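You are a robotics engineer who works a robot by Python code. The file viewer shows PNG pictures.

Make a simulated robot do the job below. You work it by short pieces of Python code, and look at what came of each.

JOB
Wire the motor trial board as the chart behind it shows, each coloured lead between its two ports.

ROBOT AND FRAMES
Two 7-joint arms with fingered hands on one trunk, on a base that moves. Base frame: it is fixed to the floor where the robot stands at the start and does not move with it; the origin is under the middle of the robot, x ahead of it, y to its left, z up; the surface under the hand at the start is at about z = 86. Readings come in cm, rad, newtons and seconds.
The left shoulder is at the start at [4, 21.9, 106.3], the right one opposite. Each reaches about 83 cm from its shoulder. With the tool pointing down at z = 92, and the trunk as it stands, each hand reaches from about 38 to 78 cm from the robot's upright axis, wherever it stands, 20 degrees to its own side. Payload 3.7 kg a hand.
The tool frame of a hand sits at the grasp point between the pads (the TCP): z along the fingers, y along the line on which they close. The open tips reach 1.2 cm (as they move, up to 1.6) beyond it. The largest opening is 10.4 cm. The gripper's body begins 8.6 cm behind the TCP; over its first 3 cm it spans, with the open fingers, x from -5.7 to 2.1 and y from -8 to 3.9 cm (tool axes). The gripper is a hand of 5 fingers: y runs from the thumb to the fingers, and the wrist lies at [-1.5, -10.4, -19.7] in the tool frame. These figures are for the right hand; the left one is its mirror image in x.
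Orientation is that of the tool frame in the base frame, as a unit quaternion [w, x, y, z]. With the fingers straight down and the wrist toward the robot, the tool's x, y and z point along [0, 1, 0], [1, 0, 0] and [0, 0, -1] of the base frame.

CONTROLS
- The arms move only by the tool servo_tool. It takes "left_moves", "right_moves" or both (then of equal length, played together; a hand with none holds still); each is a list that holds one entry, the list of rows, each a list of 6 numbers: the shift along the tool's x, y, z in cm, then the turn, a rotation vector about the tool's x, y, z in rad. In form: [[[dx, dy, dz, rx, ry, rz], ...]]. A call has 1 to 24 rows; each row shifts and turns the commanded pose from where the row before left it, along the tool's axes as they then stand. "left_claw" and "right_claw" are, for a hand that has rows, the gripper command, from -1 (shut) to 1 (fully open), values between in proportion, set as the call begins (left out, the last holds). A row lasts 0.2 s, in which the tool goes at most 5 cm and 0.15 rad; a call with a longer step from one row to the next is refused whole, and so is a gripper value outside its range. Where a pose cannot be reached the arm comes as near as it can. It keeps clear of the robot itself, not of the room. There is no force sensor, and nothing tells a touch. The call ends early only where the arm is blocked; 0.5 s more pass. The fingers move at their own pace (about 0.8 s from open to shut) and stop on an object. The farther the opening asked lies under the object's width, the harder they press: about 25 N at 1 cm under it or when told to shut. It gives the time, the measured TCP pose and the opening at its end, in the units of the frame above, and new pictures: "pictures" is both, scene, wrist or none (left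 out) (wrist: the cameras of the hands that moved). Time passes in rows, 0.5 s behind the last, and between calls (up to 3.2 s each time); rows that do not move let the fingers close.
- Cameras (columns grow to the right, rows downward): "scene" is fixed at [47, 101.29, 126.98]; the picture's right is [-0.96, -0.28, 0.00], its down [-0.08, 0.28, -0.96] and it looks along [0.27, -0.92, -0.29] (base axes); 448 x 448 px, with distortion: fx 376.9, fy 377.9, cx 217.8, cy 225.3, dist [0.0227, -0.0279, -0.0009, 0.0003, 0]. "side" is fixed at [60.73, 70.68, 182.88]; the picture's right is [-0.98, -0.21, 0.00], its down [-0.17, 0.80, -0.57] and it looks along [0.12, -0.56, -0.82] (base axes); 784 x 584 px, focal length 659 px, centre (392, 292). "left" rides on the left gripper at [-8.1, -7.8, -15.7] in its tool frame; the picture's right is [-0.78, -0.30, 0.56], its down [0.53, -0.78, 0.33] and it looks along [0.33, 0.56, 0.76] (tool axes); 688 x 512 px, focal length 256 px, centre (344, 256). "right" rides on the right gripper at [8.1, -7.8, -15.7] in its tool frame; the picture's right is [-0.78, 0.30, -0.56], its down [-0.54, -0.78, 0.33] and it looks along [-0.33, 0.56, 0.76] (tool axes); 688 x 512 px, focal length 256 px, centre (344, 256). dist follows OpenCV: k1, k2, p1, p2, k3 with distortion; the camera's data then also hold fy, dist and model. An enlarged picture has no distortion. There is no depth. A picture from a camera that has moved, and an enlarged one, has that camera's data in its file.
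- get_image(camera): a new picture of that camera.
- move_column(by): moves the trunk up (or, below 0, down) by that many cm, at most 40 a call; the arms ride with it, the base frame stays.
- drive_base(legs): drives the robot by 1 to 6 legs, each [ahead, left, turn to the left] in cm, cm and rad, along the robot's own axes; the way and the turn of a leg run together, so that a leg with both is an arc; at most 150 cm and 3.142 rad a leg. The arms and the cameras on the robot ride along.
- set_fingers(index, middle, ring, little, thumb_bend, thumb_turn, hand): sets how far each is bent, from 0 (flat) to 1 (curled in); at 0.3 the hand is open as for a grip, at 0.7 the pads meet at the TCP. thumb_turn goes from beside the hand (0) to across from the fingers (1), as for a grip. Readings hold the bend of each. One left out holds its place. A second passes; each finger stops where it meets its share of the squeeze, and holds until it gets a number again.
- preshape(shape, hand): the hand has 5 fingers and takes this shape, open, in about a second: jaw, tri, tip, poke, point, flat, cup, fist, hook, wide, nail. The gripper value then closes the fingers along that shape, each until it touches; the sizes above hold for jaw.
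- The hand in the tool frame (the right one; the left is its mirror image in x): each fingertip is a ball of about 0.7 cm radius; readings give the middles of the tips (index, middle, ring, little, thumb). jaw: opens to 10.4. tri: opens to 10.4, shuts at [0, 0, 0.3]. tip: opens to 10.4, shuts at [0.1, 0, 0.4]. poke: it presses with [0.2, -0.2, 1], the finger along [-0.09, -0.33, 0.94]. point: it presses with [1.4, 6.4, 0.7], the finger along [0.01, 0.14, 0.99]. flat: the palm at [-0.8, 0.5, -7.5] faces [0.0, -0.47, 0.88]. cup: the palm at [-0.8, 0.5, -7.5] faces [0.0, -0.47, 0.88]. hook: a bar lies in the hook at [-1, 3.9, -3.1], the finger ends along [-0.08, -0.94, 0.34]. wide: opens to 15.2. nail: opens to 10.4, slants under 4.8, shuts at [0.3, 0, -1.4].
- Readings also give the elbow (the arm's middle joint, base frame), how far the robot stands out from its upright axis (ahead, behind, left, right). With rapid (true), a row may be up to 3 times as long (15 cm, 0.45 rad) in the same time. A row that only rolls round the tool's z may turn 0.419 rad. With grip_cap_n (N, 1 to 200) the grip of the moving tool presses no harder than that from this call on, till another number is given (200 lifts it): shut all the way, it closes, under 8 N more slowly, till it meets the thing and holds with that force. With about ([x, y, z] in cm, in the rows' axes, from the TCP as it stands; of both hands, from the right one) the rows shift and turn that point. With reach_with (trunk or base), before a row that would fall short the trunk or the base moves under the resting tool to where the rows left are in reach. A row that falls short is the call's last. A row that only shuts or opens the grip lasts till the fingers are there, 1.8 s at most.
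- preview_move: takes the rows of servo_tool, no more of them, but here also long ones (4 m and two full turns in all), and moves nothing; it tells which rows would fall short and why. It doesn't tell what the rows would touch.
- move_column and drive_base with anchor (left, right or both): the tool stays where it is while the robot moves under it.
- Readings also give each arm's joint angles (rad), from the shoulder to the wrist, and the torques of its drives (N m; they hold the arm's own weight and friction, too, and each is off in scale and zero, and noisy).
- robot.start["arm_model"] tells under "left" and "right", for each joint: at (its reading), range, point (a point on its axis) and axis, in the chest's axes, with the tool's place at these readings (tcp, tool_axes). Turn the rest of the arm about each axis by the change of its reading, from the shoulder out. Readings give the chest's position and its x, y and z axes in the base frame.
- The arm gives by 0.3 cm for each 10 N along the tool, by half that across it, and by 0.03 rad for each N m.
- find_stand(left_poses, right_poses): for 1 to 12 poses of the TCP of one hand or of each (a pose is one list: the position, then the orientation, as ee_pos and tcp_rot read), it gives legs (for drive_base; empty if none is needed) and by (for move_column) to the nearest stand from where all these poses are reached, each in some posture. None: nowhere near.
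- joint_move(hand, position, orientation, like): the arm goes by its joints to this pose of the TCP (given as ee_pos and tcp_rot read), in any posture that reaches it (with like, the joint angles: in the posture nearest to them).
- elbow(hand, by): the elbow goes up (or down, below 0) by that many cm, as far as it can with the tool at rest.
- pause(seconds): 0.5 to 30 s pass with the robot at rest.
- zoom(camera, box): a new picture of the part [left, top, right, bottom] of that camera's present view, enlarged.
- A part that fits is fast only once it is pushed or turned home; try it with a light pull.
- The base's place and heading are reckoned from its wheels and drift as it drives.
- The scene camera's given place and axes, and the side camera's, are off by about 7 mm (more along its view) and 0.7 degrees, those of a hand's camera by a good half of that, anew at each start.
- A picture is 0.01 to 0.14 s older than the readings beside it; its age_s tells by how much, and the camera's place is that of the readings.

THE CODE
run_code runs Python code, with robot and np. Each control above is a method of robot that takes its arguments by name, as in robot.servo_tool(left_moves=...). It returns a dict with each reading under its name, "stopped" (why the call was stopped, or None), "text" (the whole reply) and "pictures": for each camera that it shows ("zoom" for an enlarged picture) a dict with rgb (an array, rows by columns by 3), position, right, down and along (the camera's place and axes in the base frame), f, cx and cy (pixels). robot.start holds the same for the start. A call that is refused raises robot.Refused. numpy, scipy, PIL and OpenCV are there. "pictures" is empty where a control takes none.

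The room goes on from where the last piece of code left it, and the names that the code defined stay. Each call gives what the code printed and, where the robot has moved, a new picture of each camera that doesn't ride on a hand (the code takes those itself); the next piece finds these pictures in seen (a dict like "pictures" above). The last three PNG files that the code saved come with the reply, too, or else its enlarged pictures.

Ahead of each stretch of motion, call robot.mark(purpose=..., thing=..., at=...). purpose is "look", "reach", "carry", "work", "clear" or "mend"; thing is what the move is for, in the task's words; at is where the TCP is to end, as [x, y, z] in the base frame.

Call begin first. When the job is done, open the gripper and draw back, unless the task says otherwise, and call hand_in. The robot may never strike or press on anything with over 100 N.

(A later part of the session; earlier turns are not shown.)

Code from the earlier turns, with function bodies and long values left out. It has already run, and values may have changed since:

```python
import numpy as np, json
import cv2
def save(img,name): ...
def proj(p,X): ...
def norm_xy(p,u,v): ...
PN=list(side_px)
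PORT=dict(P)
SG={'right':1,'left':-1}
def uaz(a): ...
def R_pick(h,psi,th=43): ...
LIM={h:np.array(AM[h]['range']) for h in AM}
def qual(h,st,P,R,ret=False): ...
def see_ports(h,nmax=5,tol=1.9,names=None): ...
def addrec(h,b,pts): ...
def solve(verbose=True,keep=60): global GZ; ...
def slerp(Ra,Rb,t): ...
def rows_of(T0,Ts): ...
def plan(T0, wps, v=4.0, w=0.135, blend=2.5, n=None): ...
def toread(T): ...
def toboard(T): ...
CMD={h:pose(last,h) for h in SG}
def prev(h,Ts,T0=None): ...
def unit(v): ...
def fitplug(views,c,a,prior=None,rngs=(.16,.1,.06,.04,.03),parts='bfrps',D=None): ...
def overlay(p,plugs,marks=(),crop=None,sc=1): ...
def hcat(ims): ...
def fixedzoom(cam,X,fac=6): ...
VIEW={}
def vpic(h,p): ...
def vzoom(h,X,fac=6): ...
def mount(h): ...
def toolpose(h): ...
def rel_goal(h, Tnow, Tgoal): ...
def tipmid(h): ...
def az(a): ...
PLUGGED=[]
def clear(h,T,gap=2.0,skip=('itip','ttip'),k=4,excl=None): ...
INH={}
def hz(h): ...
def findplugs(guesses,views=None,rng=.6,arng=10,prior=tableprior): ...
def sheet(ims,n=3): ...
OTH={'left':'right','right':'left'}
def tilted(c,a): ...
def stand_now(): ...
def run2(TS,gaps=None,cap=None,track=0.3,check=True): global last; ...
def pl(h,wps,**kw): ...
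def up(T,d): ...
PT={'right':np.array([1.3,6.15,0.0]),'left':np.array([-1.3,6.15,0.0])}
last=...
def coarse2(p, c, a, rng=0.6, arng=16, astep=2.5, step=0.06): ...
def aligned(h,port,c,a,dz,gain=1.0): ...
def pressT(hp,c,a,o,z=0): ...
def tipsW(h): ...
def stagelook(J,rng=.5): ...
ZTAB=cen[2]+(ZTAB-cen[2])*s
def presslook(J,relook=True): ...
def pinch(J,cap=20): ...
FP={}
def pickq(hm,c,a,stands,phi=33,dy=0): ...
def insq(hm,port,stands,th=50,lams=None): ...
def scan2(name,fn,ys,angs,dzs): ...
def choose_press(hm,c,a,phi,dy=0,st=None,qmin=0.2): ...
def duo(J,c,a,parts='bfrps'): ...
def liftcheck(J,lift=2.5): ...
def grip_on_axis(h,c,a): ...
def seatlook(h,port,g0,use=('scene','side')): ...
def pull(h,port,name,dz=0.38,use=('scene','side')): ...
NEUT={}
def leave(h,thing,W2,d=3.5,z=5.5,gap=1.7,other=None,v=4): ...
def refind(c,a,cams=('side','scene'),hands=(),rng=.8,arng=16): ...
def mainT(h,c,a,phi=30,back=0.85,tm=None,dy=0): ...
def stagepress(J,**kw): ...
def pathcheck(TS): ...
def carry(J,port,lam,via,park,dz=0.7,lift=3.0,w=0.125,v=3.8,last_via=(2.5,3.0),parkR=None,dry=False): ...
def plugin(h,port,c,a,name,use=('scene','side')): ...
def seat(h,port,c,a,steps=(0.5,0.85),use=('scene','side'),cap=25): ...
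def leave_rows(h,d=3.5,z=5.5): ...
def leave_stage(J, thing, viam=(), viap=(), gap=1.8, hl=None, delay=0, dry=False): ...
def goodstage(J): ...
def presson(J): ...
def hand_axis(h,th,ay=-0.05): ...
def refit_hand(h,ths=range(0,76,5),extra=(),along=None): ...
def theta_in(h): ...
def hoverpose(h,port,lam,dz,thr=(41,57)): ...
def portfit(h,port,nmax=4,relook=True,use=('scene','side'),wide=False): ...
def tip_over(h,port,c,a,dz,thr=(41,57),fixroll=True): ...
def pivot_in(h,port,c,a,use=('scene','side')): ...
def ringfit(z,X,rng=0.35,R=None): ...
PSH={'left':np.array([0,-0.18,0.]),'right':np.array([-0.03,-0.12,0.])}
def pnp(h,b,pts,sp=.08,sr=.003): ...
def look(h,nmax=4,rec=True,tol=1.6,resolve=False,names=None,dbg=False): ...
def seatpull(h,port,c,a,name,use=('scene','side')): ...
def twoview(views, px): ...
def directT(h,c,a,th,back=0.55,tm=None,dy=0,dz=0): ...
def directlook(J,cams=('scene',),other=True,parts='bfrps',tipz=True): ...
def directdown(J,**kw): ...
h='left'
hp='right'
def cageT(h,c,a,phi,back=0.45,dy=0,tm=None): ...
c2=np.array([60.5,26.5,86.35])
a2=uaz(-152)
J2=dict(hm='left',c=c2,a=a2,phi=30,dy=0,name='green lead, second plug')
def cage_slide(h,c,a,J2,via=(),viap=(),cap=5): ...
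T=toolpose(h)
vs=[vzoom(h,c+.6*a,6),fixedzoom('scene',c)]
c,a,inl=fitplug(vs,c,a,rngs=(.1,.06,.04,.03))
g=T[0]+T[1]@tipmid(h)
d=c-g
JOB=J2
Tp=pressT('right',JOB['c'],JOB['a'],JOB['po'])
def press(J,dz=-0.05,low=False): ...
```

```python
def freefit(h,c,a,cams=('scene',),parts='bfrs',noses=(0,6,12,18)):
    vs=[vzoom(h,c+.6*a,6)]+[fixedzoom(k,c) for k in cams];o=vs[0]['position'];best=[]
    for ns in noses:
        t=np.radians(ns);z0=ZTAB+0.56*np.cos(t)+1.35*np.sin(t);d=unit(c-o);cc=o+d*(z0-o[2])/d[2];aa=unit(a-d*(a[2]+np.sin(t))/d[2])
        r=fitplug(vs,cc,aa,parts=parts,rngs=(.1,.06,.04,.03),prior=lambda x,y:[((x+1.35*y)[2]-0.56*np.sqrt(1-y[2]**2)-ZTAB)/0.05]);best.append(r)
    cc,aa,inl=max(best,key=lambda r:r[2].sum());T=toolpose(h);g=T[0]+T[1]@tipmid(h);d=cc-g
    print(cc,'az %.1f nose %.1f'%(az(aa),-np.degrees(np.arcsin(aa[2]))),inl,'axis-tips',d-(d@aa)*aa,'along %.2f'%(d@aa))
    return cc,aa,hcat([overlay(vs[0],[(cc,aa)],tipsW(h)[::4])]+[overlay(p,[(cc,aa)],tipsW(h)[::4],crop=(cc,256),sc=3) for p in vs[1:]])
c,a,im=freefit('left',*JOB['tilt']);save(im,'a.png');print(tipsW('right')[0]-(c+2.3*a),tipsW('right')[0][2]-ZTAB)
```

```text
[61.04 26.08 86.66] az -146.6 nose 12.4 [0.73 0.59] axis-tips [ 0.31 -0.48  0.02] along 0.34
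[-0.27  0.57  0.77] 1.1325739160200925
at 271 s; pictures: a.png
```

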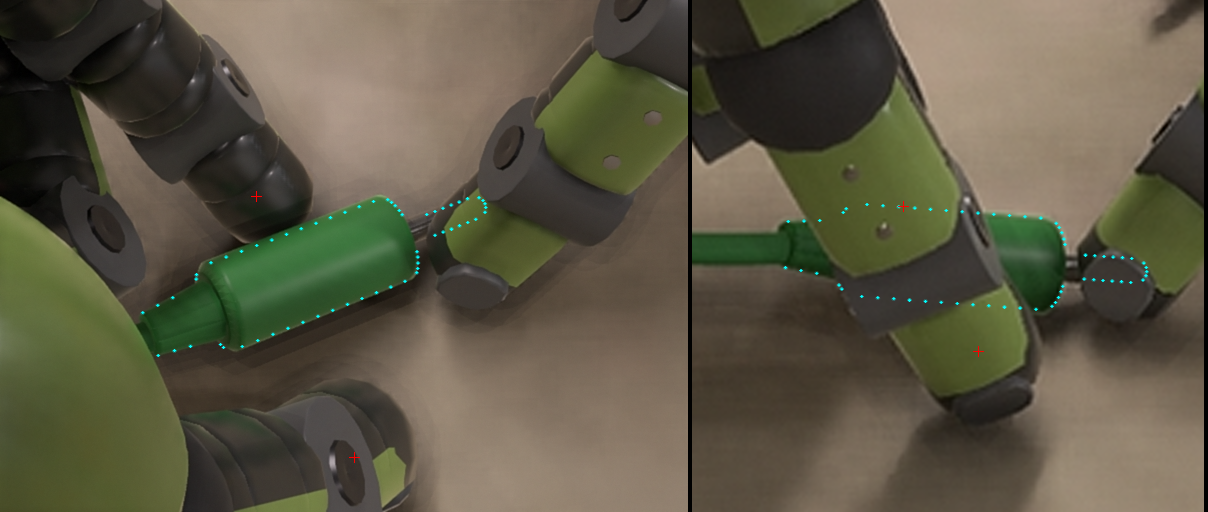

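```python
h='left';T=toolpose(h);tm=tipmid(h);G=(c-0.6*a+[0,0,-0.08]-R_pick(h,az(a)-2,32)@tm,R_pick(h,az(a)-2,32))
run2({h:pl(h,[rel_goal(h,T,G)],n=2)},track=0,check=False);look(h,3,rec=False)
c,a,im=freefit('left',c,a);save(im,'a.png');print(tipsW('right')[0]-(c+2.3*a))
```

```text
left t 272.0 at [61.47 26.77 87.31] err [-0.08  0.24  0.  ] [-0.25  0.15 -0.28] gap 1.88 q [ 0.28  1.04 -0.25  1.33  1.88 -1.37 -0.65] chest z 121.11
look left 10 + 0 shift [ 0.02 -0.21 -0.01] [0.13 0.03 0.01] rms 0.33
[61.15 26.03 86.61] az -147.2 nose 10.0 [0.68 0.64] axis-tips [-0.03  0.05 -0.  ] along 0.67
[-0.36  0.53  0.54]
at 272 s; pictures: scene, side, a.png
```

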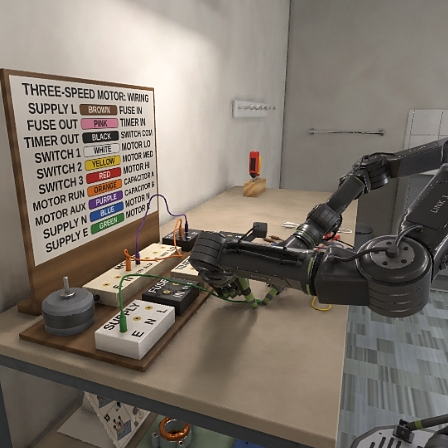

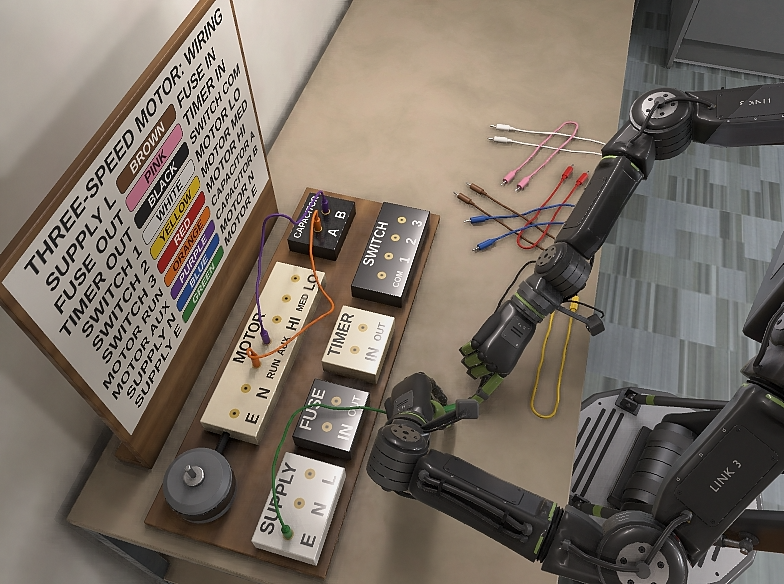

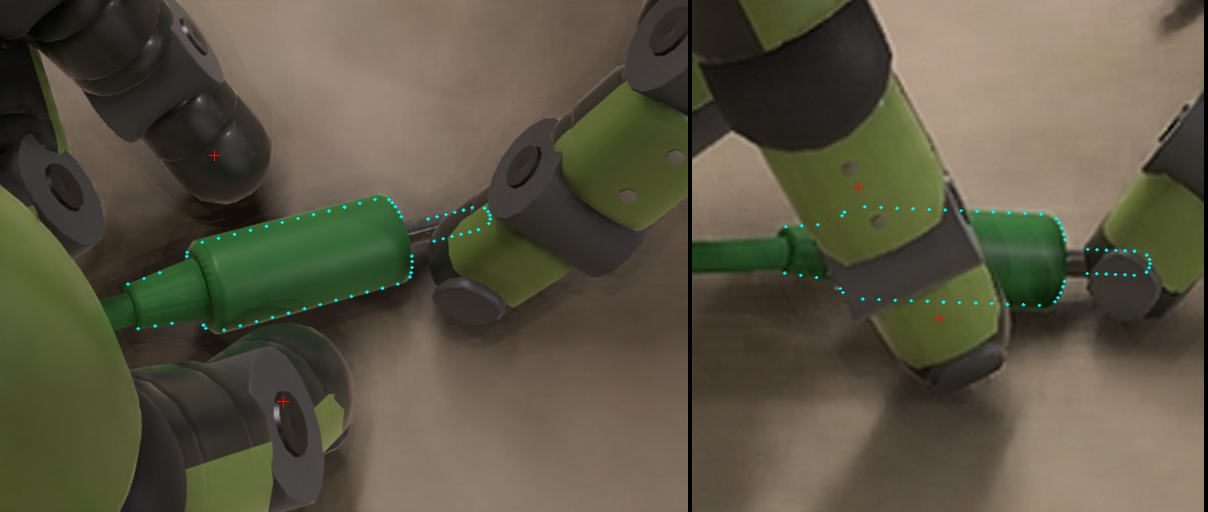

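```python
def liftcheck(J,lift=2.5):
    hm=J['hm'];hp=OTH[hm];C=toboard(CMD[hm]);Cp=toboard(CMD[hp]);b=-Cp[1][:,1]*[1,1,0]
    robot.mark(purpose='carry',thing=J['name'],at=(C[0]+[0,0,lift]).tolist())
    run2({hm:[toread(up(C,z)) for z in(0,lift*.3,lift)],hp:[toread(up(Cp,b*u+[0,0,z])) for u,z in((.15,.8),(1.0,2.2),(2.2,lift+1.5))]},check=False,track=0)
    f=np.array(last[hm+'_fingertips']);ap=np.linalg.norm(f[0]-f[4]);print('tips',f[0],f[4],'apart %.2f'%ap)
    ct,at=INH[hm];at=unit(at*[1,.5,1]);tm=tipmid(hm);INH[hm]=(tm+((ct-tm)@at)*at,at);th=theta_in(hm)
    z=hz(hm);o,R=mount(hm);q=dict(z);q['position']=o;q['right'],q['down'],q['along']=R.T;im=z['rgb']
    if ap>1.6:
        ct,at=coarse2(q,*INH[hm],.45,12);t=np.radians(th);nrm=np.array([-SG[hm]*np.sin(t),0,np.cos(t)])
        ct,at,inl=fitplug([q],ct,at,prior=lambda cc,aa:[(cc-tm)@nrm/0.05,aa@nrm/0.02],rngs=(.12,.08,.05,.03));INH[hm]=(ct,at)
        print('in hand',ct,at,'th %.0f along %.2f'%(theta_in(hm),(ct-tm)@at),inl);im=overlay(q,[(ct,at)])
        if inl[0]<0.45: print('poor fit');return False,im
    return ap>1.6,im
T=toolpose(h);INH[h]=(T[1].T@(c-T[0]),T[1].T@a);port='M_E'
pinch(JOB);ok,im0=liftcheck(JOB);save(im0,'a.png')
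if ok and carry(JOB,port,205,via=[((72,30,99),0.55)],park=[-8,-16,7]):
    c,a,im=portfit(h,port);save(sheet([im0,im],1),'a.png')
```

```text
left t 274.6 at [61.37 26.77 87.25] err [-0.18  0.24 -0.06] [-0.36  0.12 -0.25] gap 0.4 q [ 0.28  1.03 -0.25  1.33  1.88 -1.37 -0.65] chest z 121.11
tips [-0.21  0.9   0.51] [-0.02 -1.17  0.38] apart 2.08
left t 276.2 at [61.41 26.65 89.48] err [-0.14  0.12 -0.33] [-0.25  0.12 -0.31] gap 0.03 q [ 0.29  1.07 -0.23  1.38  1.9  -1.39 -0.6 ] chest z 121.07
right t 276.2 at [58.31 17.36 90.55] err [0.07 0.17 0.16] [ 0.24  0.28 -0.31] gap 9.59 q [ 1.34 -0.13 -1.82  1.43 -2.42  0.47 -3.  ] chest z 121.07
tips [-0.13  0.89  0.52] [ 0.31 -1.22  0.32] apart 2.16
in hand [-0.27 -0.21  0.75] [-0.72 -0.22  0.66] th 42 along 0.49 [0.57]
clear at seat [(0.85, 'ttip', 'M_LO'), (1.27, 'itip', 'M_LO'), (1.92, 'tIP', 'M_LO')] q 0.45
rows 14
  hands apart min [10.5  4.4] at [0 0] room {'left': ((2.92, 'ttip', 'M_LO'), 13), 'right': ((5.73, 'tIP', 'table'), 0)}
left t 279.7 at [91.7  35.26 94.41] err [-0.16  0.02 -0.23] [ 0.13  0.12 -0.19] gap 0.07 q [ 0.74  0.84 -0.3   0.93  1.32 -0.64 -1.54] chest z 120.96
right t 279.7 at [50.23  1.2  97.33] err [-0.09  0.05 -0.06] [ 0.24  0.28 -0.31] gap 9.59 q [ 1.64  0.42 -1.93  2.06 -2.48  0.44 -2.81] chest z 120.96
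tips [-0.13  0.89  0.52] [ 0.31 -1.22  0.32] apart 2.16
look left 5 + 3 shift [ 0.05 -0.19  0.03] [-0.12  0.01 -0.03] rms 1.03
in hand [-0.42 -0.04  0.88] [-0.72  0.03  0.7 ] th 44 off [-0.02  0.11 -0.02] along 0.69 [0.8  0.8  0.44] 
 tip-port [ 0.32 -0.81  0.16] axis [ 0.1  -0.13 -0.99]
at 280 s; pictures: scene, side, a.png
```

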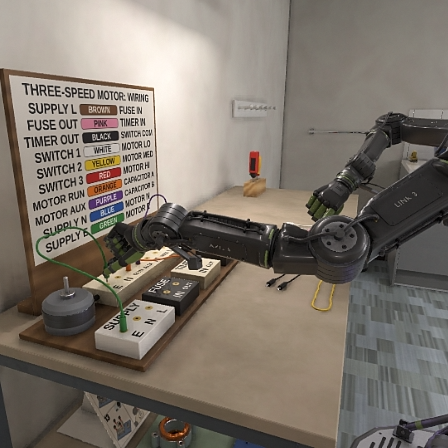

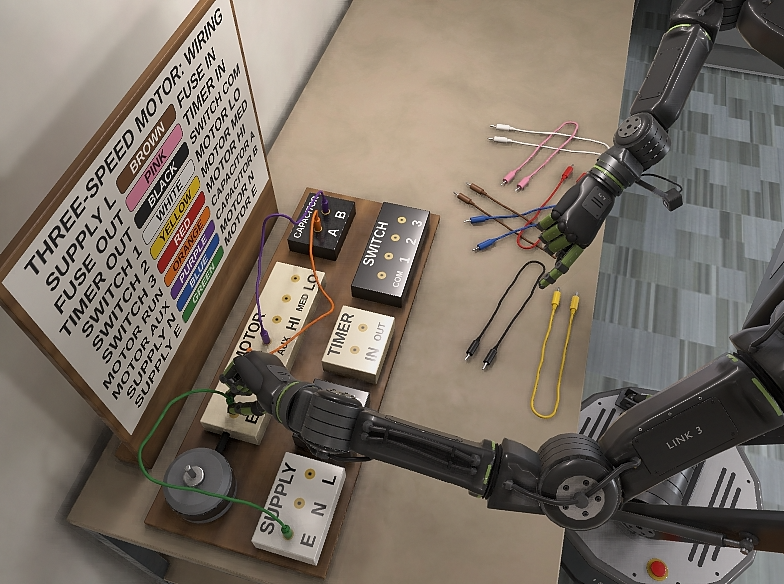

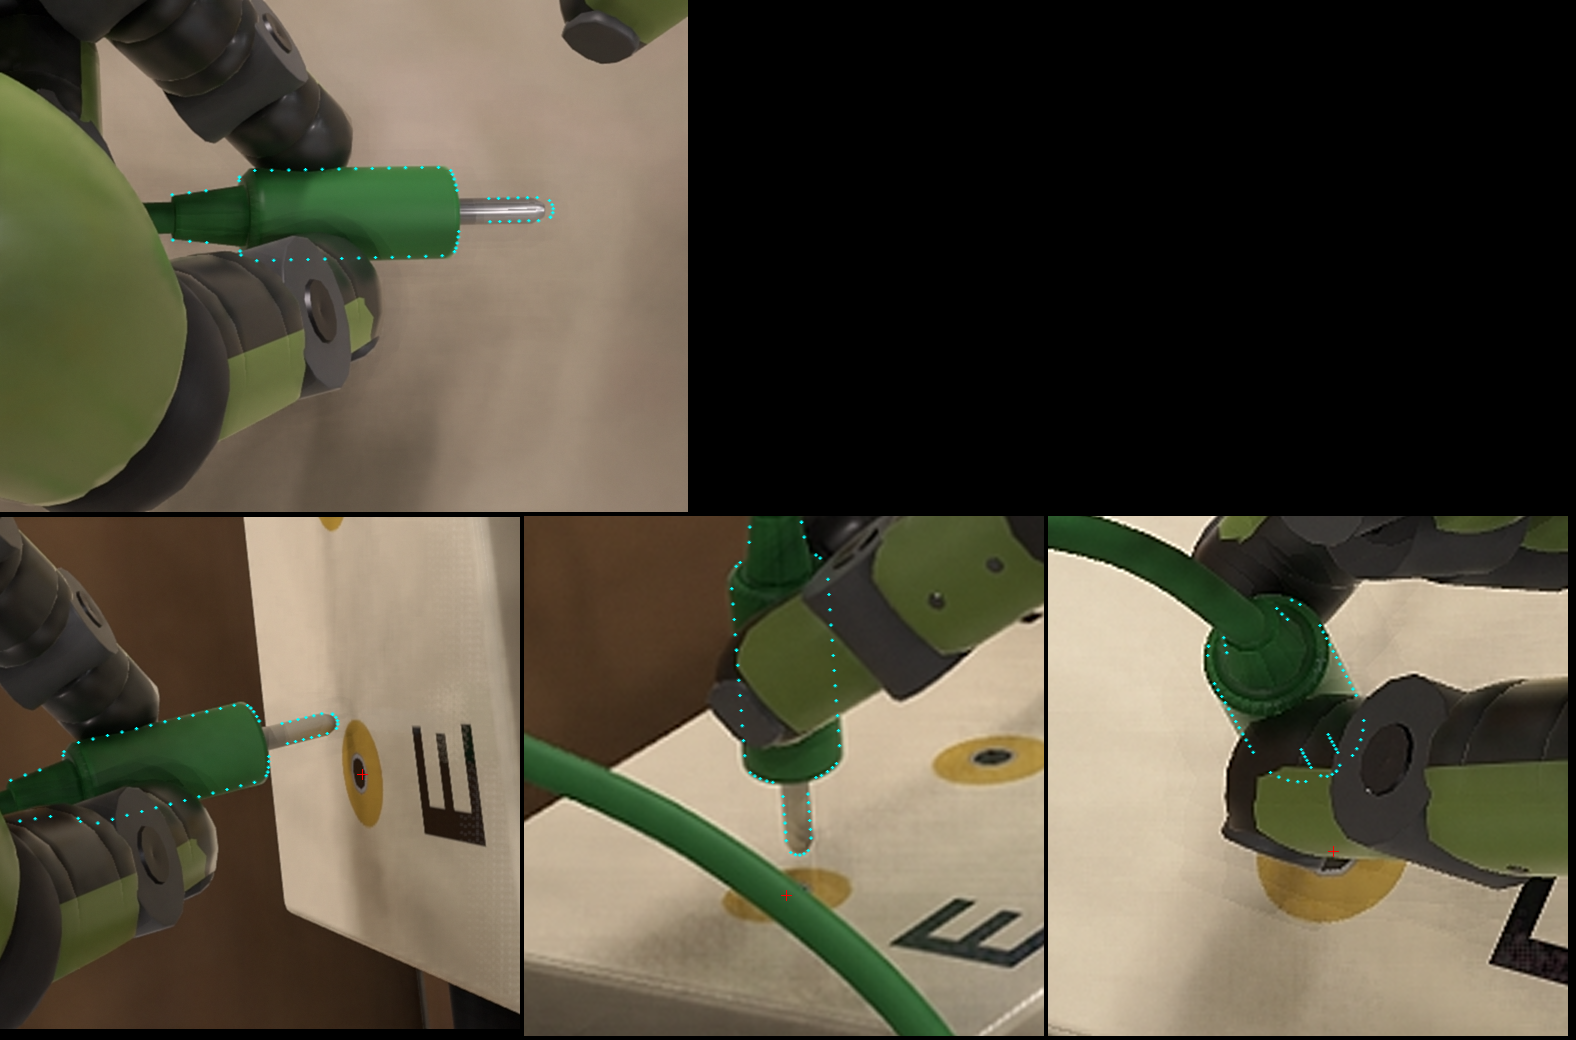

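```python
def enter(h,port,c,a,name,maxit=4,use=('scene','side')):
    robot.mark(purpose='work',thing=name+' into '+port,at=(PORT[port]+[0,0,2]).tolist());ims=[]
    for it in range(maxit+1):
        e=c+2.75*a-PORT[port];tilt=np.degrees(np.arccos(-a[2]))
        if np.linalg.norm(e[:2])<0.125 and tilt<5.5 and e[2]<0.5: break
        if it==maxit or tilt>25 or np.linalg.norm(e[:2])>1.8: print('not aligned');return None,c,a,ims
        A=aligned(h,port,c,a,0.3 if tilt>3.5 or np.linalg.norm(e[:2])>.5 else 0.2,gain=0.9 if tilt>3.5 else 0)
        if it>0 and tilt<=3.5: A=up(A,e*[.2,.2,0])
        if not run2({h:pl(h,[A],v=1.5,w=0.08)},track=0,check=False): return None,c,a,ims
        c,a,im=portfit(h,port,3,use=use);ims.append(im)
    C=toboard(CMD[h]);d=-e*[1,1,0]*0.7
    run2({h:[toread(up(C,d+[0,0,-e[2]*.8])),toread(up(C,d+[0,0,-e[2]-0.45]))]},track=0,check=False)
    c,a,im=portfit(h,port,3,use=use);ims.append(im);e=c+2.75*a-PORT[port]
    return bool(e[2]<-0.17 and np.linalg.norm(e[:2])<0.16),c,a,ims
ok,c,a=plugin(h,port,c,a,'green lead')
```

```text
left t 282.0 at [91.84 35.56 94.65] err [ 0.02 -0.05 -0.11] [-0.   -0.01  0.38] gap 0.15 q [ 0.83  0.85 -0.4   0.92  1.16 -0.74 -1.42] chest z 120.96
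look left 5 + 4 shift [-0.14 -0.2   0.14] [-0.05  0.14  0.08] rms 4.56
in hand [-0.21 -0.13  0.88] [-0.68 -0.22  0.7 ] th 46 off [0.07 0.12 0.11] along 0.50 [0.89 0.62 0.57] 
 tip-port [-0.26  0.9   0.63] axis [-0.07  0.23 -0.97]
left t 283.4 at [91.84 35.47 94.4 ] err [-0.01  0.04 -0.13] [0.11 0.22 0.34] gap 0.13 q [ 0.75  0.83 -0.25  0.87  1.4  -0.69 -1.59] chest z 120.96
look left 5 + 4 shift [-0.01 -0.25  0.15] [-0.02  0.1   0.06] rms 5.34
in hand [-0.23 -0.16  0.88] [-0.69 -0.17  0.7 ] th 45 off [0.08 0.14 0.12] along 0.56 [0.75 0.77 0.28] 
 tip-port [ 0.02 -0.13  0.3 ] axis [-0.   -0.02 -1.  ]
left t 283.9 at [91.79 35.54 94.45] err [-0.05  0.01  0.02] [0.11 0.22 0.34] gap 0.13 q [ 0.75  0.83 -0.25  0.87  1.4  -0.69 -1.6 ] chest z 120.96
look left 4 + 4 shift [-0.07 -0.08 -0.04] [-0.02  0.16  0.14] rms 5.40
in hand [-0.22 -0.16  0.89] [-0.7  -0.17  0.7 ] th 45 off [0.09 0.14 0.13] along 0.56 [0.75 0.74 0.36] 
 tip-port [-0.02 -0.04  0.17] axis [-0.01 -0.02 -1.  ]
left t 284.6 at [91.81 35.58 93.73] err [-0.04  0.02 -0.08] [0.11 0.22 0.34] gap 0.13 q [ 0.75  0.82 -0.25  0.85  1.41 -0.68 -1.62] chest z 120.96
look left 4 + 4 shift [-0.1  -0.24  0.07] [-0.    0.25 -0.03] rms 5.33
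in hand [-0.19 -0.16  0.85] [-0.71 -0.2   0.68] th 44 off [0.09 0.14 0.14] along 0.51 [0.64 0.61 0.36] 
 tip-port [-0.04  0.02 -0.31] axis [-0.03 -0.01 -1.  ]
left t 285.9 at [91.69 35.25 92.83] err [-0.03 -0.36  0.61] [-0.13 -0.36  0.37] gap 0.11 q [ 0.74  0.8  -0.23  0.82  1.44 -0.67 -1.68] chest z 121.07
look left 3 + 4 shift [ 0.   -0.16  0.12] [-0.01  0.14  0.03] rms 4.75
  gap 0.49 top leans [ 2.2 -3.3] [0.7  0.59 0.39] off [ 0.21 -0.1  -0.01] along 0.39 read-cmd [-0.04 -0.36  0.61] fgap 0.11
  force [ 2.15 -1.14  8.59]
left t 286.7 at [91.5  35.43 92.18] err [-0.05 -0.45  0.81] [-0.54 -0.7   0.04] gap 0.06 q [ 0.72  0.79 -0.21  0.82  1.46 -0.66 -1.71] chest z 121.07
look left 2 + 4 shift [-0.03 -0.09 -0.03] [0.14 0.02 0.06] rms 3.44
  gap 0.04 top leans [ 0.2 -2.9] [0.61 0.55 0.41] off [ 0.33 -0.1  -0.01] along 0.29 read-cmd [-0.05 -0.45  0.81] fgap 0.06
  force [11.32 -4.04  9.07]
left t 287.8 at [91.5  35.34 92.4 ] err [-0.04 -0.07 -0.31] [-0.07  0.31  0.12] gap 0.01 q [ 0.72  0.81 -0.23  0.85  1.42 -0.67 -1.64] chest z 120.99
look left 2 + 4 shift [-0.05 -0.1   0.06] [0.19 0.02 0.02] rms 3.83
  gap 0.03 top leans [ 0.1 -2.5] [0.66 0.57 0.48] off [0.43 0.02 0.  ] along 0.29 read-cmd [-0.04 -0.07 -0.31] fgap 0.01
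entered True gap 0.03 ['CAP_B', 'M_AUX', 'M_RUN', 'CAP_A', 'SUP_E', 'M_E']
at 288 s; pictures: scene, side, a.png
```

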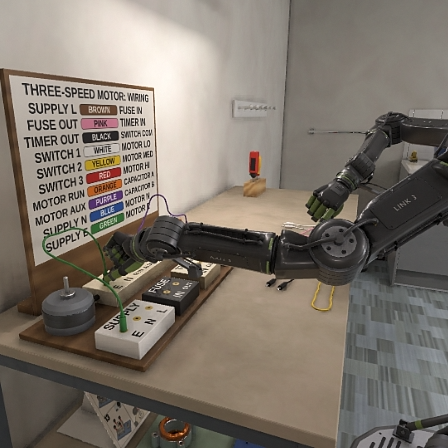

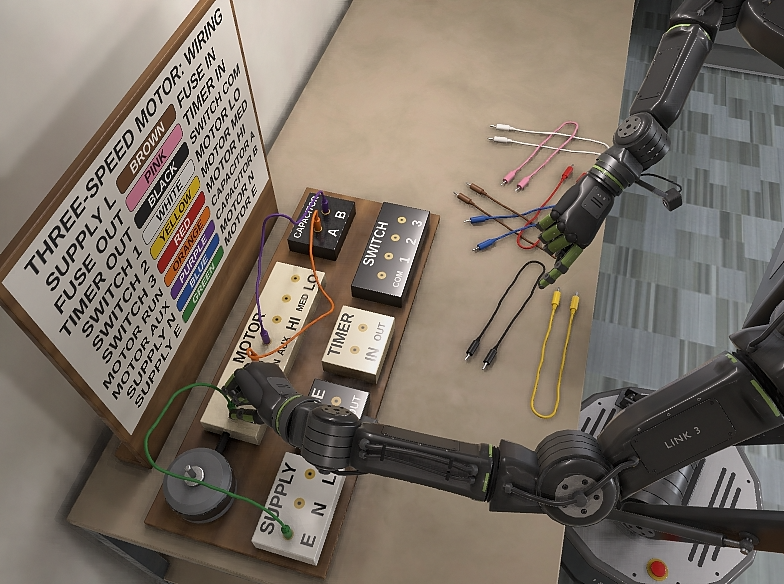

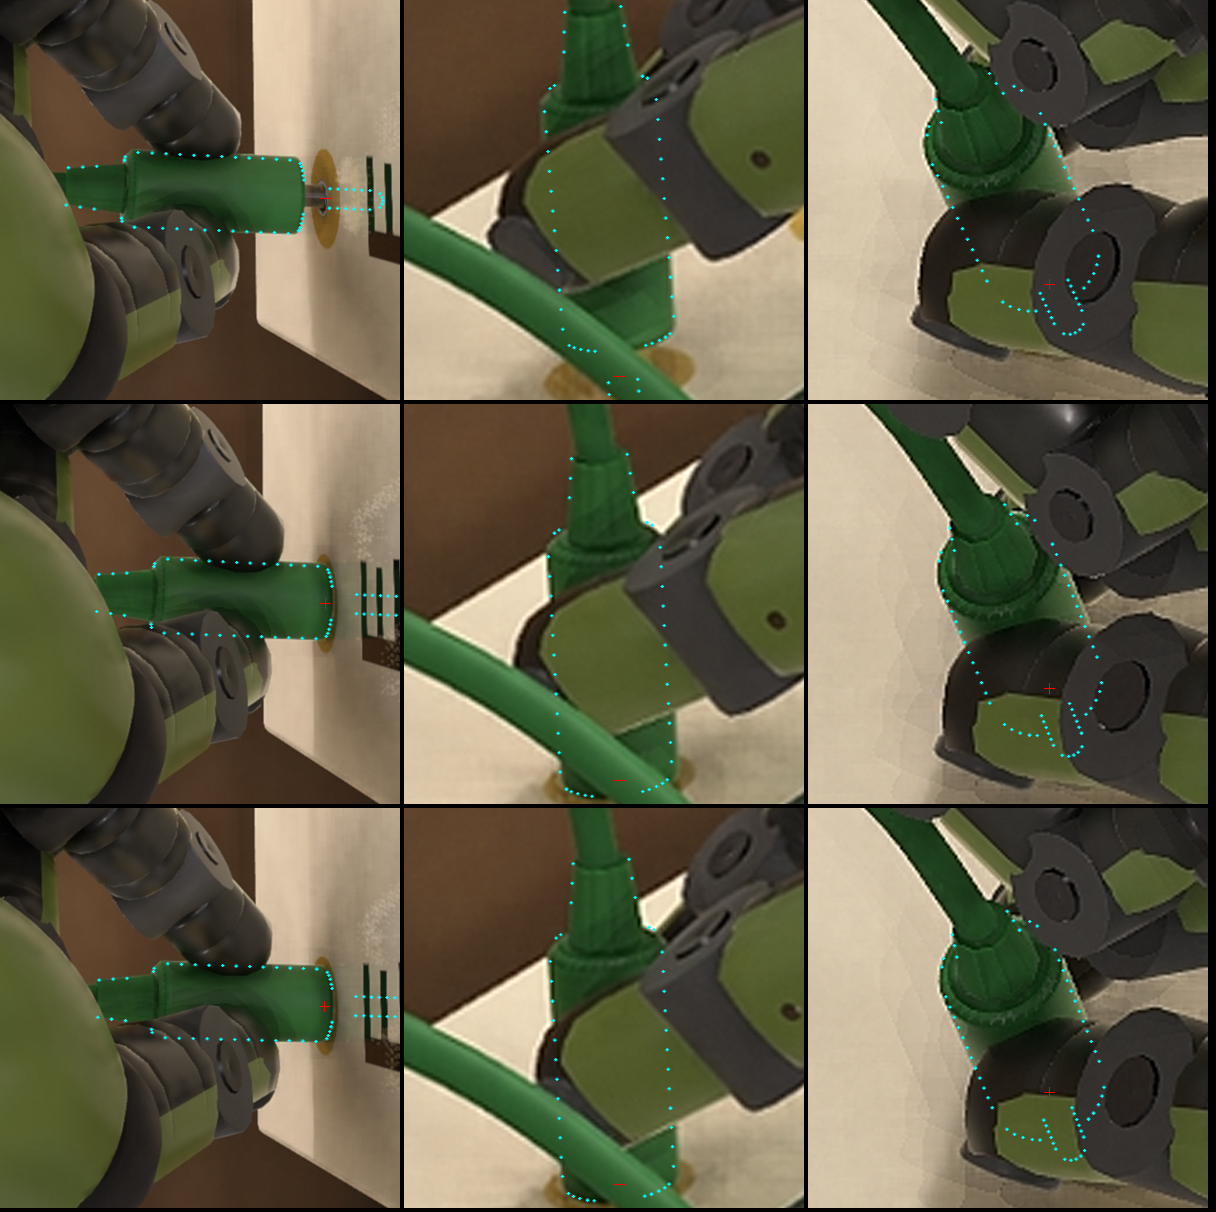

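```python
def look(h,nmax=4,rec=True,tol=1.6,resolve=False,names=None,dbg=False):
    b,pts=see_ports(h,nmax,tol,names)
    if rec: addrec(h,b,pts)
    if resolve: solve()
    (o,R),s=pnp(h,b,pts,.1,.003);VIEW[h]=dict(b=b,o=o,R=R);n0=len(pts);v=vpic(h,b)
    near=sorted([n for n in PN if n not in PLUGGED and 3<(PORT[n]-o)@R[:,2] and np.linalg.norm(PORT[n]-o)<32 and (o[2]-PORT[n][2])/np.linalg.norm(PORT[n]-o)>0.12 and np.all((proj(v,PORT[n])>12)&(proj(v,PORT[n])<[676,500]))],key=lambda n:np.linalg.norm(PORT[n]-o-R@[0,2.5,19.]))[:6]
    if near and (near[0] not in pts or sum(n in pts for n in near[:4])<3):
        for n in near:
            if n in pts: continue
            z=vzoom(h,PORT[n],5);r=ringfit(z,PORT[n])
            if dbg: print('  ',n,r and (r[0]-proj(z,PORT[n]),r[1],r[2]))
            if r and abs(r[2])<0.03: pts[n]=norm_xy(z,*r[0])
    while True:
        (o,R),s=pnp(h,b,pts,.1,.003);e=np.linalg.norm(s.fun[:2*len(pts)].reshape(-1,2),axis=1)
        if len(pts)<3 or e.max()<5: break
        pts.pop(list(pts)[int(np.argmax(e))])
    VIEW[h]=dict(b=b,o=o,R=R,pts=list(pts));rms=np.sqrt(np.mean(s.fun**2))
    if len(pts)>=3 and rms<1.5: PSH[h]=0.7*PSH[h]+0.3*s.x[:3]
    print('look',h,n0,'->',len(pts),'shift',s.x[:3],np.degrees(s.x[3:]),'rms %.2f'%rms)
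    return vpic(h,b)
FP['yellow'],im=findplugs([(46.4,1.8,-96),(43.3,2.1,-96)]);save(im,'a.png')
A=range(-30,11,5)
for i in(0,1):
    for phi,dy in((32,0),(32,-10),(40,-10),(25,-10)): scan2('yellow %d phi %d dy %d'%(i,phi,dy),lambda S:pickq('left',*FP['yellow'][i],S,phi=phi,dy=dy),[6.5,0],A,[16])
scan2('M_MED',lambda S:insq('left','M_MED',S,lams=(185,195),th=48),[6.5,0],A,[16])
```

```text
plug [46.43  1.72 86.31] -95.9 [0.98 0.03]
plug [43.25  2.06 86.32] -96.2 [0.97 0.03]
yellow 0 phi 32 dy 0  angs [-30, -25, -20, -15, -10, -5, 0, 5, 10]
   dz=16  y=6 ..1223345 | y=0 ...122334
yellow 0 phi 32 dy -10  angs [-30, -25, -20, -15, -10, -5, 0, 5, 10]
   dz=16  y=6 .12233445 | y=0 011223345
yellow 0 phi 40 dy -10  angs [-30, -25, -20, -15, -10, -5, 0, 5, 10]
   dz=16  y=6 .12234455 | y=0 112233445
yellow 0 phi 25 dy -10  angs [-30, -25, -20, -15, -10, -5, 0, 5, 10]
   dz=16  y=6 .11223444 | y=0 ..1122344
yellow 1 phi 32 dy 0  angs [-30, -25, -20, -15, -10, -5, 0, 5, 10]
   dz=16  y=6 ....12234 | y=0 .....1223
yellow 1 phi 32 dy -10  angs [-30, -25, -20, -15, -10, -5, 0, 5, 10]
   dz=16  y=6 ...122334 | y=0 .0..12234
yellow 1 phi 40 dy -10  angs [-30, -25, -20, -15, -10, -5, 0, 5, 10]
   dz=16  y=6 ...223344 | y=0 011.22334
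yellow 1 phi 25 dy -10  angs [-30, -25, -20, -15, -10, -5, 0, 5, 10]
   dz=16  y=6 ...122334 | y=0 ....11233
M_MED  angs [-30, -25, -20, -15, -10, -5, 0, 5, 10]
   dz=16  y=6 7642..... | y=0 7642.....
at 288 s; pictures: a.png
```

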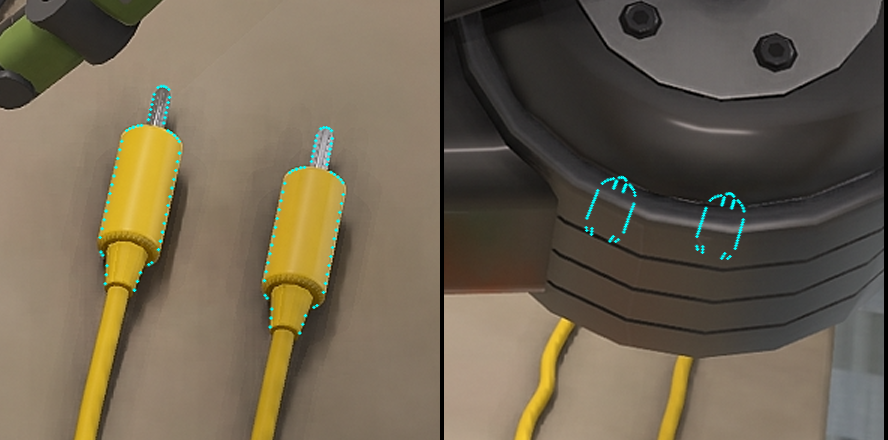

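```python
c,a=FP['yellow'][0];c=c*[1,1,0]+[0,0,86.36];JOB=dict(hm='left',c=c,a=a,phi=35,dy=-4,name='yellow lead',side=0.05)
JOB['po']=choose_press('left',c,a,35,dy=-4);print(clear('left',mainT('left',c,a,35,dy=-4),1.8))
def leave_stage(J,thing,viam=(),viap=(),gap=1.8,delay=0,dry=False,d=3.5,z=5.5):
    hm=J['hm'];hp=OTH[hm];Tm=mainT(hm,J['c'],J['a'],J['phi'],dy=J['dy']);Tp=pressT(hp,J['c'],J['a'],J['po']);N=NEUT[hm]
    if clear(hm,Tm,gap,k=1)[0][0]<0.4: print('no room',clear(hm,Tm,gap));return False
    W=leave_rows(hm,d,z);W+=[(np.array(p,float),slerp(N[1],Tm[1],f)) for p,f in viam]+[up(Tm,6),up(Tm,1.8)]
    A_=[toread(N)]+plan(toread(N),[toread(w) for w in W],v=4,blend=1.3)
    Rp=toboard(CMD[hp])[1];Wp=[(np.array(p,float),slerp(Rp,Tp[1],f)) for p,f in viap]+[up(Tp,-Tp[1][:,1]*[1,1,0]*2+[0,0,7]),up(Tp,1.6)]
    n=max(len(pl(hp,Wp)),len(A_)-delay);B_=[CMD[hp]]*delay+pl(hp,Wp,n=n)
    TS={hm:A_,hp:B_};d,e=pathcheck(TS)
    n=max(len(A_),len(B_));TS={k:v+[v[-1]]*(n-len(v)) for k,v in TS.items()};ends={hm:toread(Tm),hp:toread(Tp)}
    t=robot.preview_move(**{k+'_moves':[rows_of(CMD[k],(v if n<24 else v[::-2][::-1])+[ends[k]])] for k,v in TS.items()})['text']
    if not t.startswith('every'): print('PREVIEW',t);return False
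    if dry or d[0]<1.5 or d[1]<0.6: print('not run');return False
    robot.mark(purpose='reach',thing=J['name'],at=Tm[0].tolist())
    if not run2(TS,gaps={hm:gap},cap=20,check=False): return False
    return stagelook(J)
if leave_stage(JOB,'green lead',viam=[((66,22,101),0.5)],gap=1.7) and goodstage(JOB): presson(JOB)
```

```text
main q 0.14 [(np.float64(1.17), (75, -12, -30), np.float64(0.47), np.float64(0.72)), (np.float64(1.13), (75, -12, -15), np.float64(0.6), np.float64(0.72)), (np.float64(1.11), (90, -12, -15), np.float64(0.81), np.float64(0.72)), (np.float64(1.11), (90, -12, -30), np.float64(0.67), np.float64(0.7))]
[(1.34, 'lPIP', 'table'), (1.42, 'iDIP', 'table'), (1.81, 'tIP', 'table'), (1.95, 'rPIP', 'table')]
  hands apart min [8.2 1.7] at [18 18] room {'left': ((0.09, 'itip', 'plug M_E'), 0), 'right': ((3.07, 'tIP', 'table'), 18)}
PREVIEW left hand would fall short: row 17 (row 17: joint 4 at its end (1 is at the shoulder); short by 3.0 cm and 0.07 rad; another posture of the arm reaches the last pose; with reach_with the robot looks for a place from which the rows are in reach)
left fingertips at the last pose, as now bent (base frame): [[47.1, 2.0, 86.8], [46.9, 6.6, 91.4], [47.0, 8.4, 91.1], [47.1, 9.6, 90.7], [45.5, 2.9, 86.7]]
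right fingertips at the last pose, as now bent (base frame): [[46.1, -0.5, 86.9], [44.0, -8.2, 91.6], [45.0, -8.8, 92.9], [45.8, -9.2, 93.8], [44.0, -3.7, 88.5]]
at 288 s; pictures: scene, side
```

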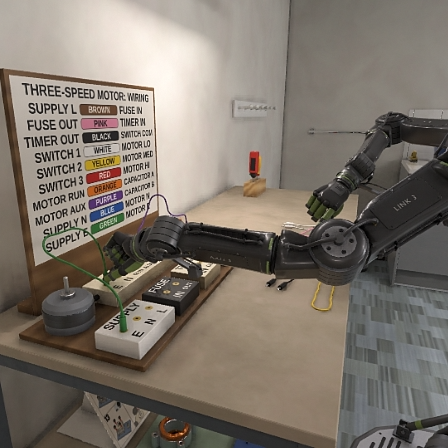

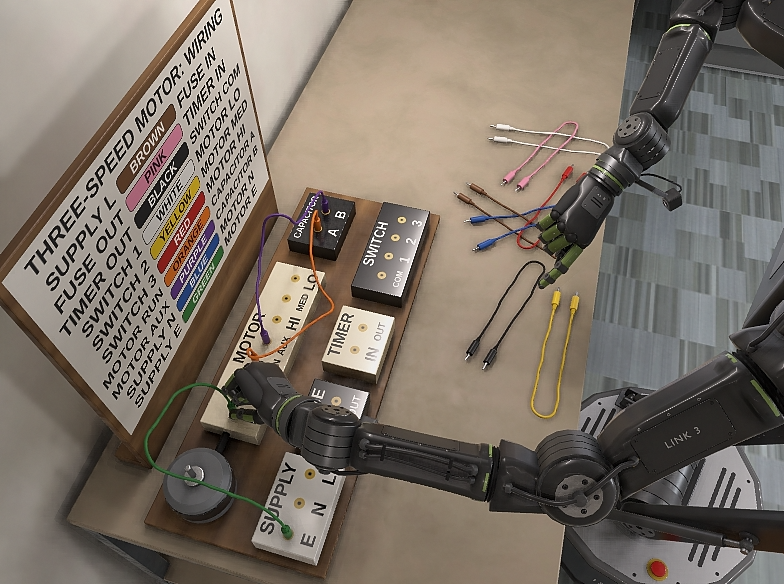

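```python
Tm=mainT('left',c,a,35,dy=-4);N=NEUT['left'];Rm=R_pick('left',-125,38)
W=leave_rows('left')+[(np.array([66,18,100.]),slerp(N[1],Rm,.65)),(np.array([53,5,93.]),slerp(Rm,Tm[1],.3)),up(Tm,[0.5,0,3.5]),up(Tm,1.8),Tm]
Ts=plan(toread(N),[toread(w) for w in W],v=4,blend=1.3);print(len(Ts),prev('left',Ts)[:330]);print([round(qual('left',stand_now(),*toboard(t)),2) for t in Ts[-8:]])
print(stand_now(),LIM['left'][3])
for psi in(-110,-130,-150,-170): print(psi,pickq('left',np.array([45,3,86.35]),uaz(psi),[stand_now(),(10,4,-10,15)]).round(2))
```

```text
19 every row is in reach
left fingertips at the last pose, as now bent (base frame): [[47.1, 2.0, 86.8], [46.9, 6.7, 91.4], [47.0, 8.4, 91.1], [47.1, 9.6, 90.7], [45.5, 2.9, 86.7]]
[np.float64(0.47), np.float64(0.41), np.float64(0.36), np.float64(0.31), np.float64(0.21), np.float64(0.1), np.float64(0.1), np.float64(0.14)]
(np.float64(10.33), np.float64(6.17), -20.934260674770318, np.float64(14.72999999999999)) [0.03 2.51]
-110 [0.13 0.25]
-130 [0.28 0.41]
-150 [0.46 0.46]
-170 [0.46 0.45]
at 288 s; pictures: scene, side
```

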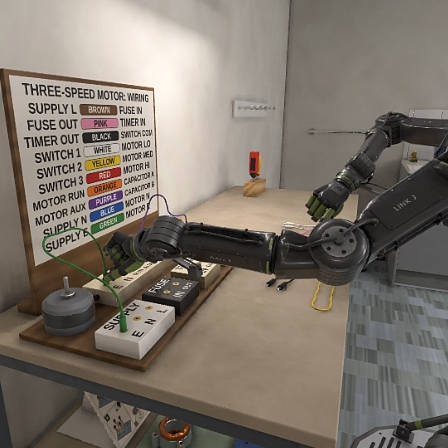

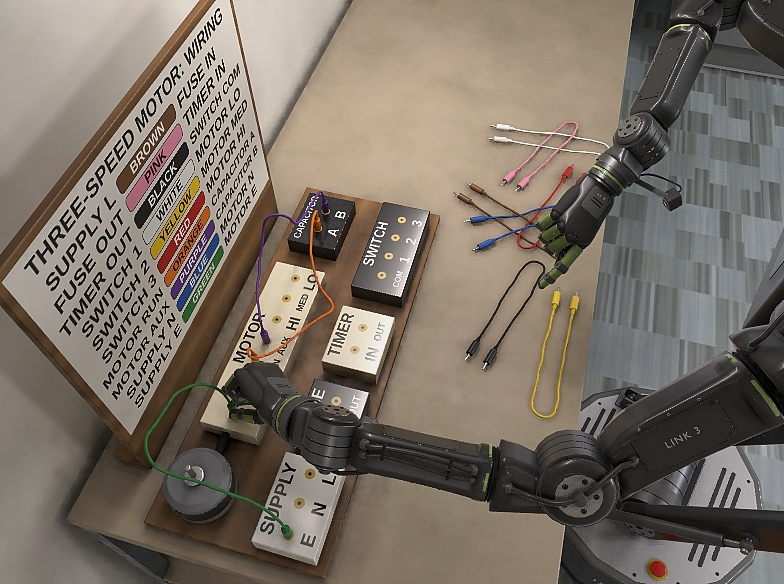

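```python
def leave_stage(J,thing,viam=(),viap=(),gap=1.8,delay=0,dry=False,d=3.5,z=5.5,top=6,nb=None):
    hm=J['hm'];hp=OTH[hm];Tm=mainT(hm,J['c'],J['a'],J['phi'],dy=J['dy']);Tp=pressT(hp,J['c'],J['a'],J['po']);N=NEUT[hm]
    if clear(hm,Tm,gap,k=1)[0][0]<0.4: print('no room',clear(hm,Tm,gap));return False
    W=leave_rows(hm,d,z);W+=[(np.array(p,float),slerp(N[1],Tm[1],f) if np.isscalar(f) else f) for p,f in viam]+[up(Tm,top),up(Tm,1.8)]
    A_=[toread(N)]+plan(toread(N),[toread(w) for w in W],v=4,blend=1.3)
    Rp=toboard(CMD[hp])[1];Wp=[(np.array(p,float),slerp(Rp,Tp[1],f)) for p,f in viap]+[up(Tp,-Tp[1][:,1]*[1,1,0]*2+[0,0,7]),up(Tp,1.6)]
    n=max(len(pl(hp,Wp)),nb or len(A_)-delay);B_=[CMD[hp]]*delay+pl(hp,Wp,n=n)
    TS={hm:A_,hp:B_};d,e=pathcheck(TS)
    n=max(len(A_),len(B_));TS={k:v+[v[-1]]*(n-len(v)) for k,v in TS.items()};ends={hm:toread(Tm),hp:toread(Tp)}
    t=robot.preview_move(**{k+'_moves':[rows_of(CMD[k],(v if n<24 else v[::-2][::-1])+[ends[k]])] for k,v in TS.items()})['text']
    if not t.startswith('every'): print('PREVIEW',t);return False
    if dry or d[0]<1.5 or d[1]<0.6: print('not run');return False
    robot.mark(purpose='reach',thing=J['name'],at=Tm[0].tolist())
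    if not run2(TS,gaps={hm:gap},cap=20,check=False): return False
    return stagelook(J)
if leave_stage(JOB,'green lead',viam=[((66,18,100),slerp(N[1],Rm,.65)),((53,5,93),slerp(Rm,Tm[1],.3))],gap=1.7,top=[0.5,0,3.5]) and goodstage(JOB): presson(JOB)
```

```text
hands apart min [8.2 1.7] at [19 19] room {'left': ((0.09, 'itip', 'plug M_E'), 0), 'right': ((3.07, 'tIP', 'table'), 19)}
left t 293.0 at [46.52  2.64 88.98] err [ 0.11  0.05 -0.  ] [0.1  0.15 0.05] gap 1.54 q [-0.15  0.53 -0.39  2.43  0.25 -1.18  1.12] chest z 121.12
right t 293.0 at [46.4  -6.9  88.14] err [ 0.1  -0.05 -0.03] [ 0.38  0.27 -0.36] gap 9.59 q [ 1.4   0.69 -2.01  2.07 -2.71  0.29 -2.94] chest z 121.12
look right 0 -> 0 shift [-0.03 -0.12  0.  ] [0. 0. 0.] rms 0.00
look left 8 -> 8 shift [-0.13 -0.17  0.1 ] [-0.1   0.09 -0.03] rms 0.49
left [46.47  1.77 86.36] -96.0 [0.67]
right [46.45  1.81 86.36] -96.0 [0.64]
left t 294.1 at [46.51  2.81 87.37] err [ 0.06  0.11 -0.02] [-0.12  0.18 -0.04] gap 1.54 q [-0.19  0.54 -0.39  2.39  0.24 -1.1   1.11] chest z 121.12
right t 294.1 at [46.34 -6.52 86.7 ] err [0.01 0.1  0.16] [ 0.27 -0.23 -0.14] gap 9.59 q [ 1.34  0.68 -1.99  2.04 -2.75  0.28 -2.96] chest z 121.12
look right 0 -> 0 shift [-0.03 -0.12  0.  ] [0. 0. 0.] rms 0.00
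look left 8 -> 8 shift [-0.07 -0.18 -0.09] [-0.01  0.02 -0.01] rms 0.43
plug [46.13  1.95 86.72] az -97.1 [0.68] | axis - tips [-0.35  0.03  0.05] along 0.45 yaw 3.0 presser [ 0.49 -0.28  0.93]
at 294 s; pictures: scene, side, a.png
```

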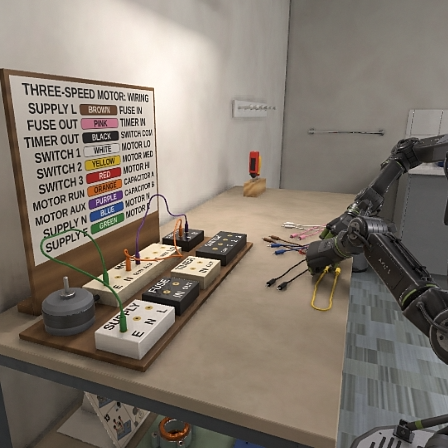

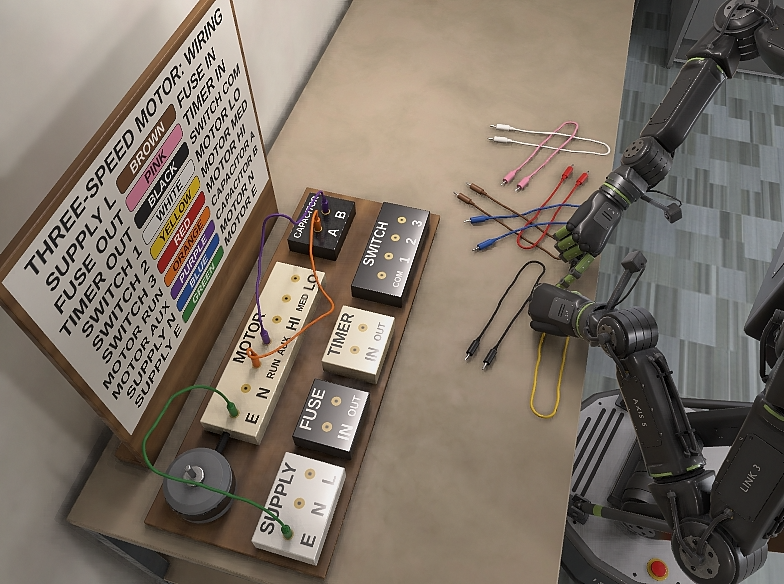

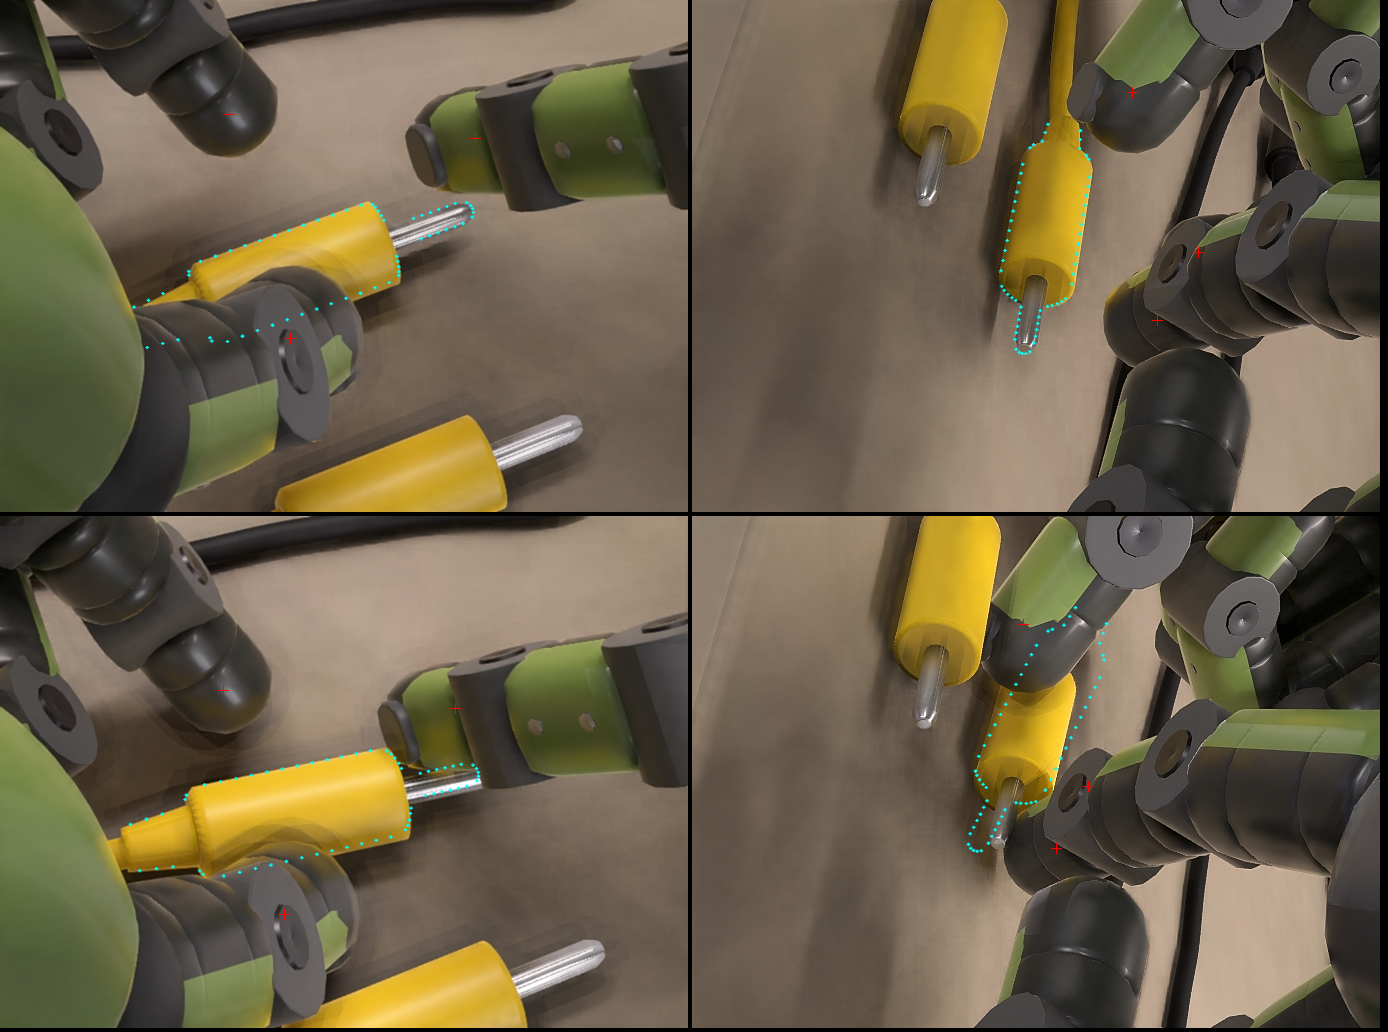

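```python
def presspoint(c,a,z=0,s=None): a=uaz(az(a));p=c+(s or PS)*a;p[2]=ZTAB+0.34+0.68+z-((s or PS)-2.3)*0.29;return p
PS=2.4
def flatfit(J,c,a):
    hm=J['hm'];hp=OTH[hm];zm=vzoom(hm,c+a*.7,6);zp=vzoom(hp,c+a*.7,6);out={}
    for h_,z in((hm,zm),(hp,zp)):
        cc,aa=coarse2(z,c,a,.6,10);o,d=z['position'],unit(cc-z['position']);cc=o+d*(c[2]-o[2])/d[2];aa=unit(aa-d*(aa[2]-a[2])/d[2])
        out[h_]=fitplug([z],cc,aa,prior=lambda x,y:[(x[2]-c[2])/0.01,(y[2]-a[2])/0.01],rngs=(.12,.06,.04,.03));print(h_,out[h_][0],'%.1f'%az(out[h_][1]),out[h_][2])
    J['fit']=out;mk=[tipsW(hp)[0],tipsW(hm)[0],tipsW(hm)[4]]
    save(hcat([overlay(zm,[out[hm][:2]],mk),overlay(zp,[out[hp][:2]],mk)]),'a.png')
flatfit(JOB,np.array([46.3,1.9,86.36]),uaz(-97));print(tipsW('right')[0],JOB['po'],PT['right'],last['right_fingertips'][0])
```

```text
left [46.27  1.86 86.36] -104.4 [0.64]
right [46.47  1.91 86.36] -105.6 [0.7]
[46.35 -0.52 87.  ] (75, -12, -30) [ 1.39  6.21 -0.01] [1.34, 6.2, -0.03]
at 294 s; pictures: a.png
```

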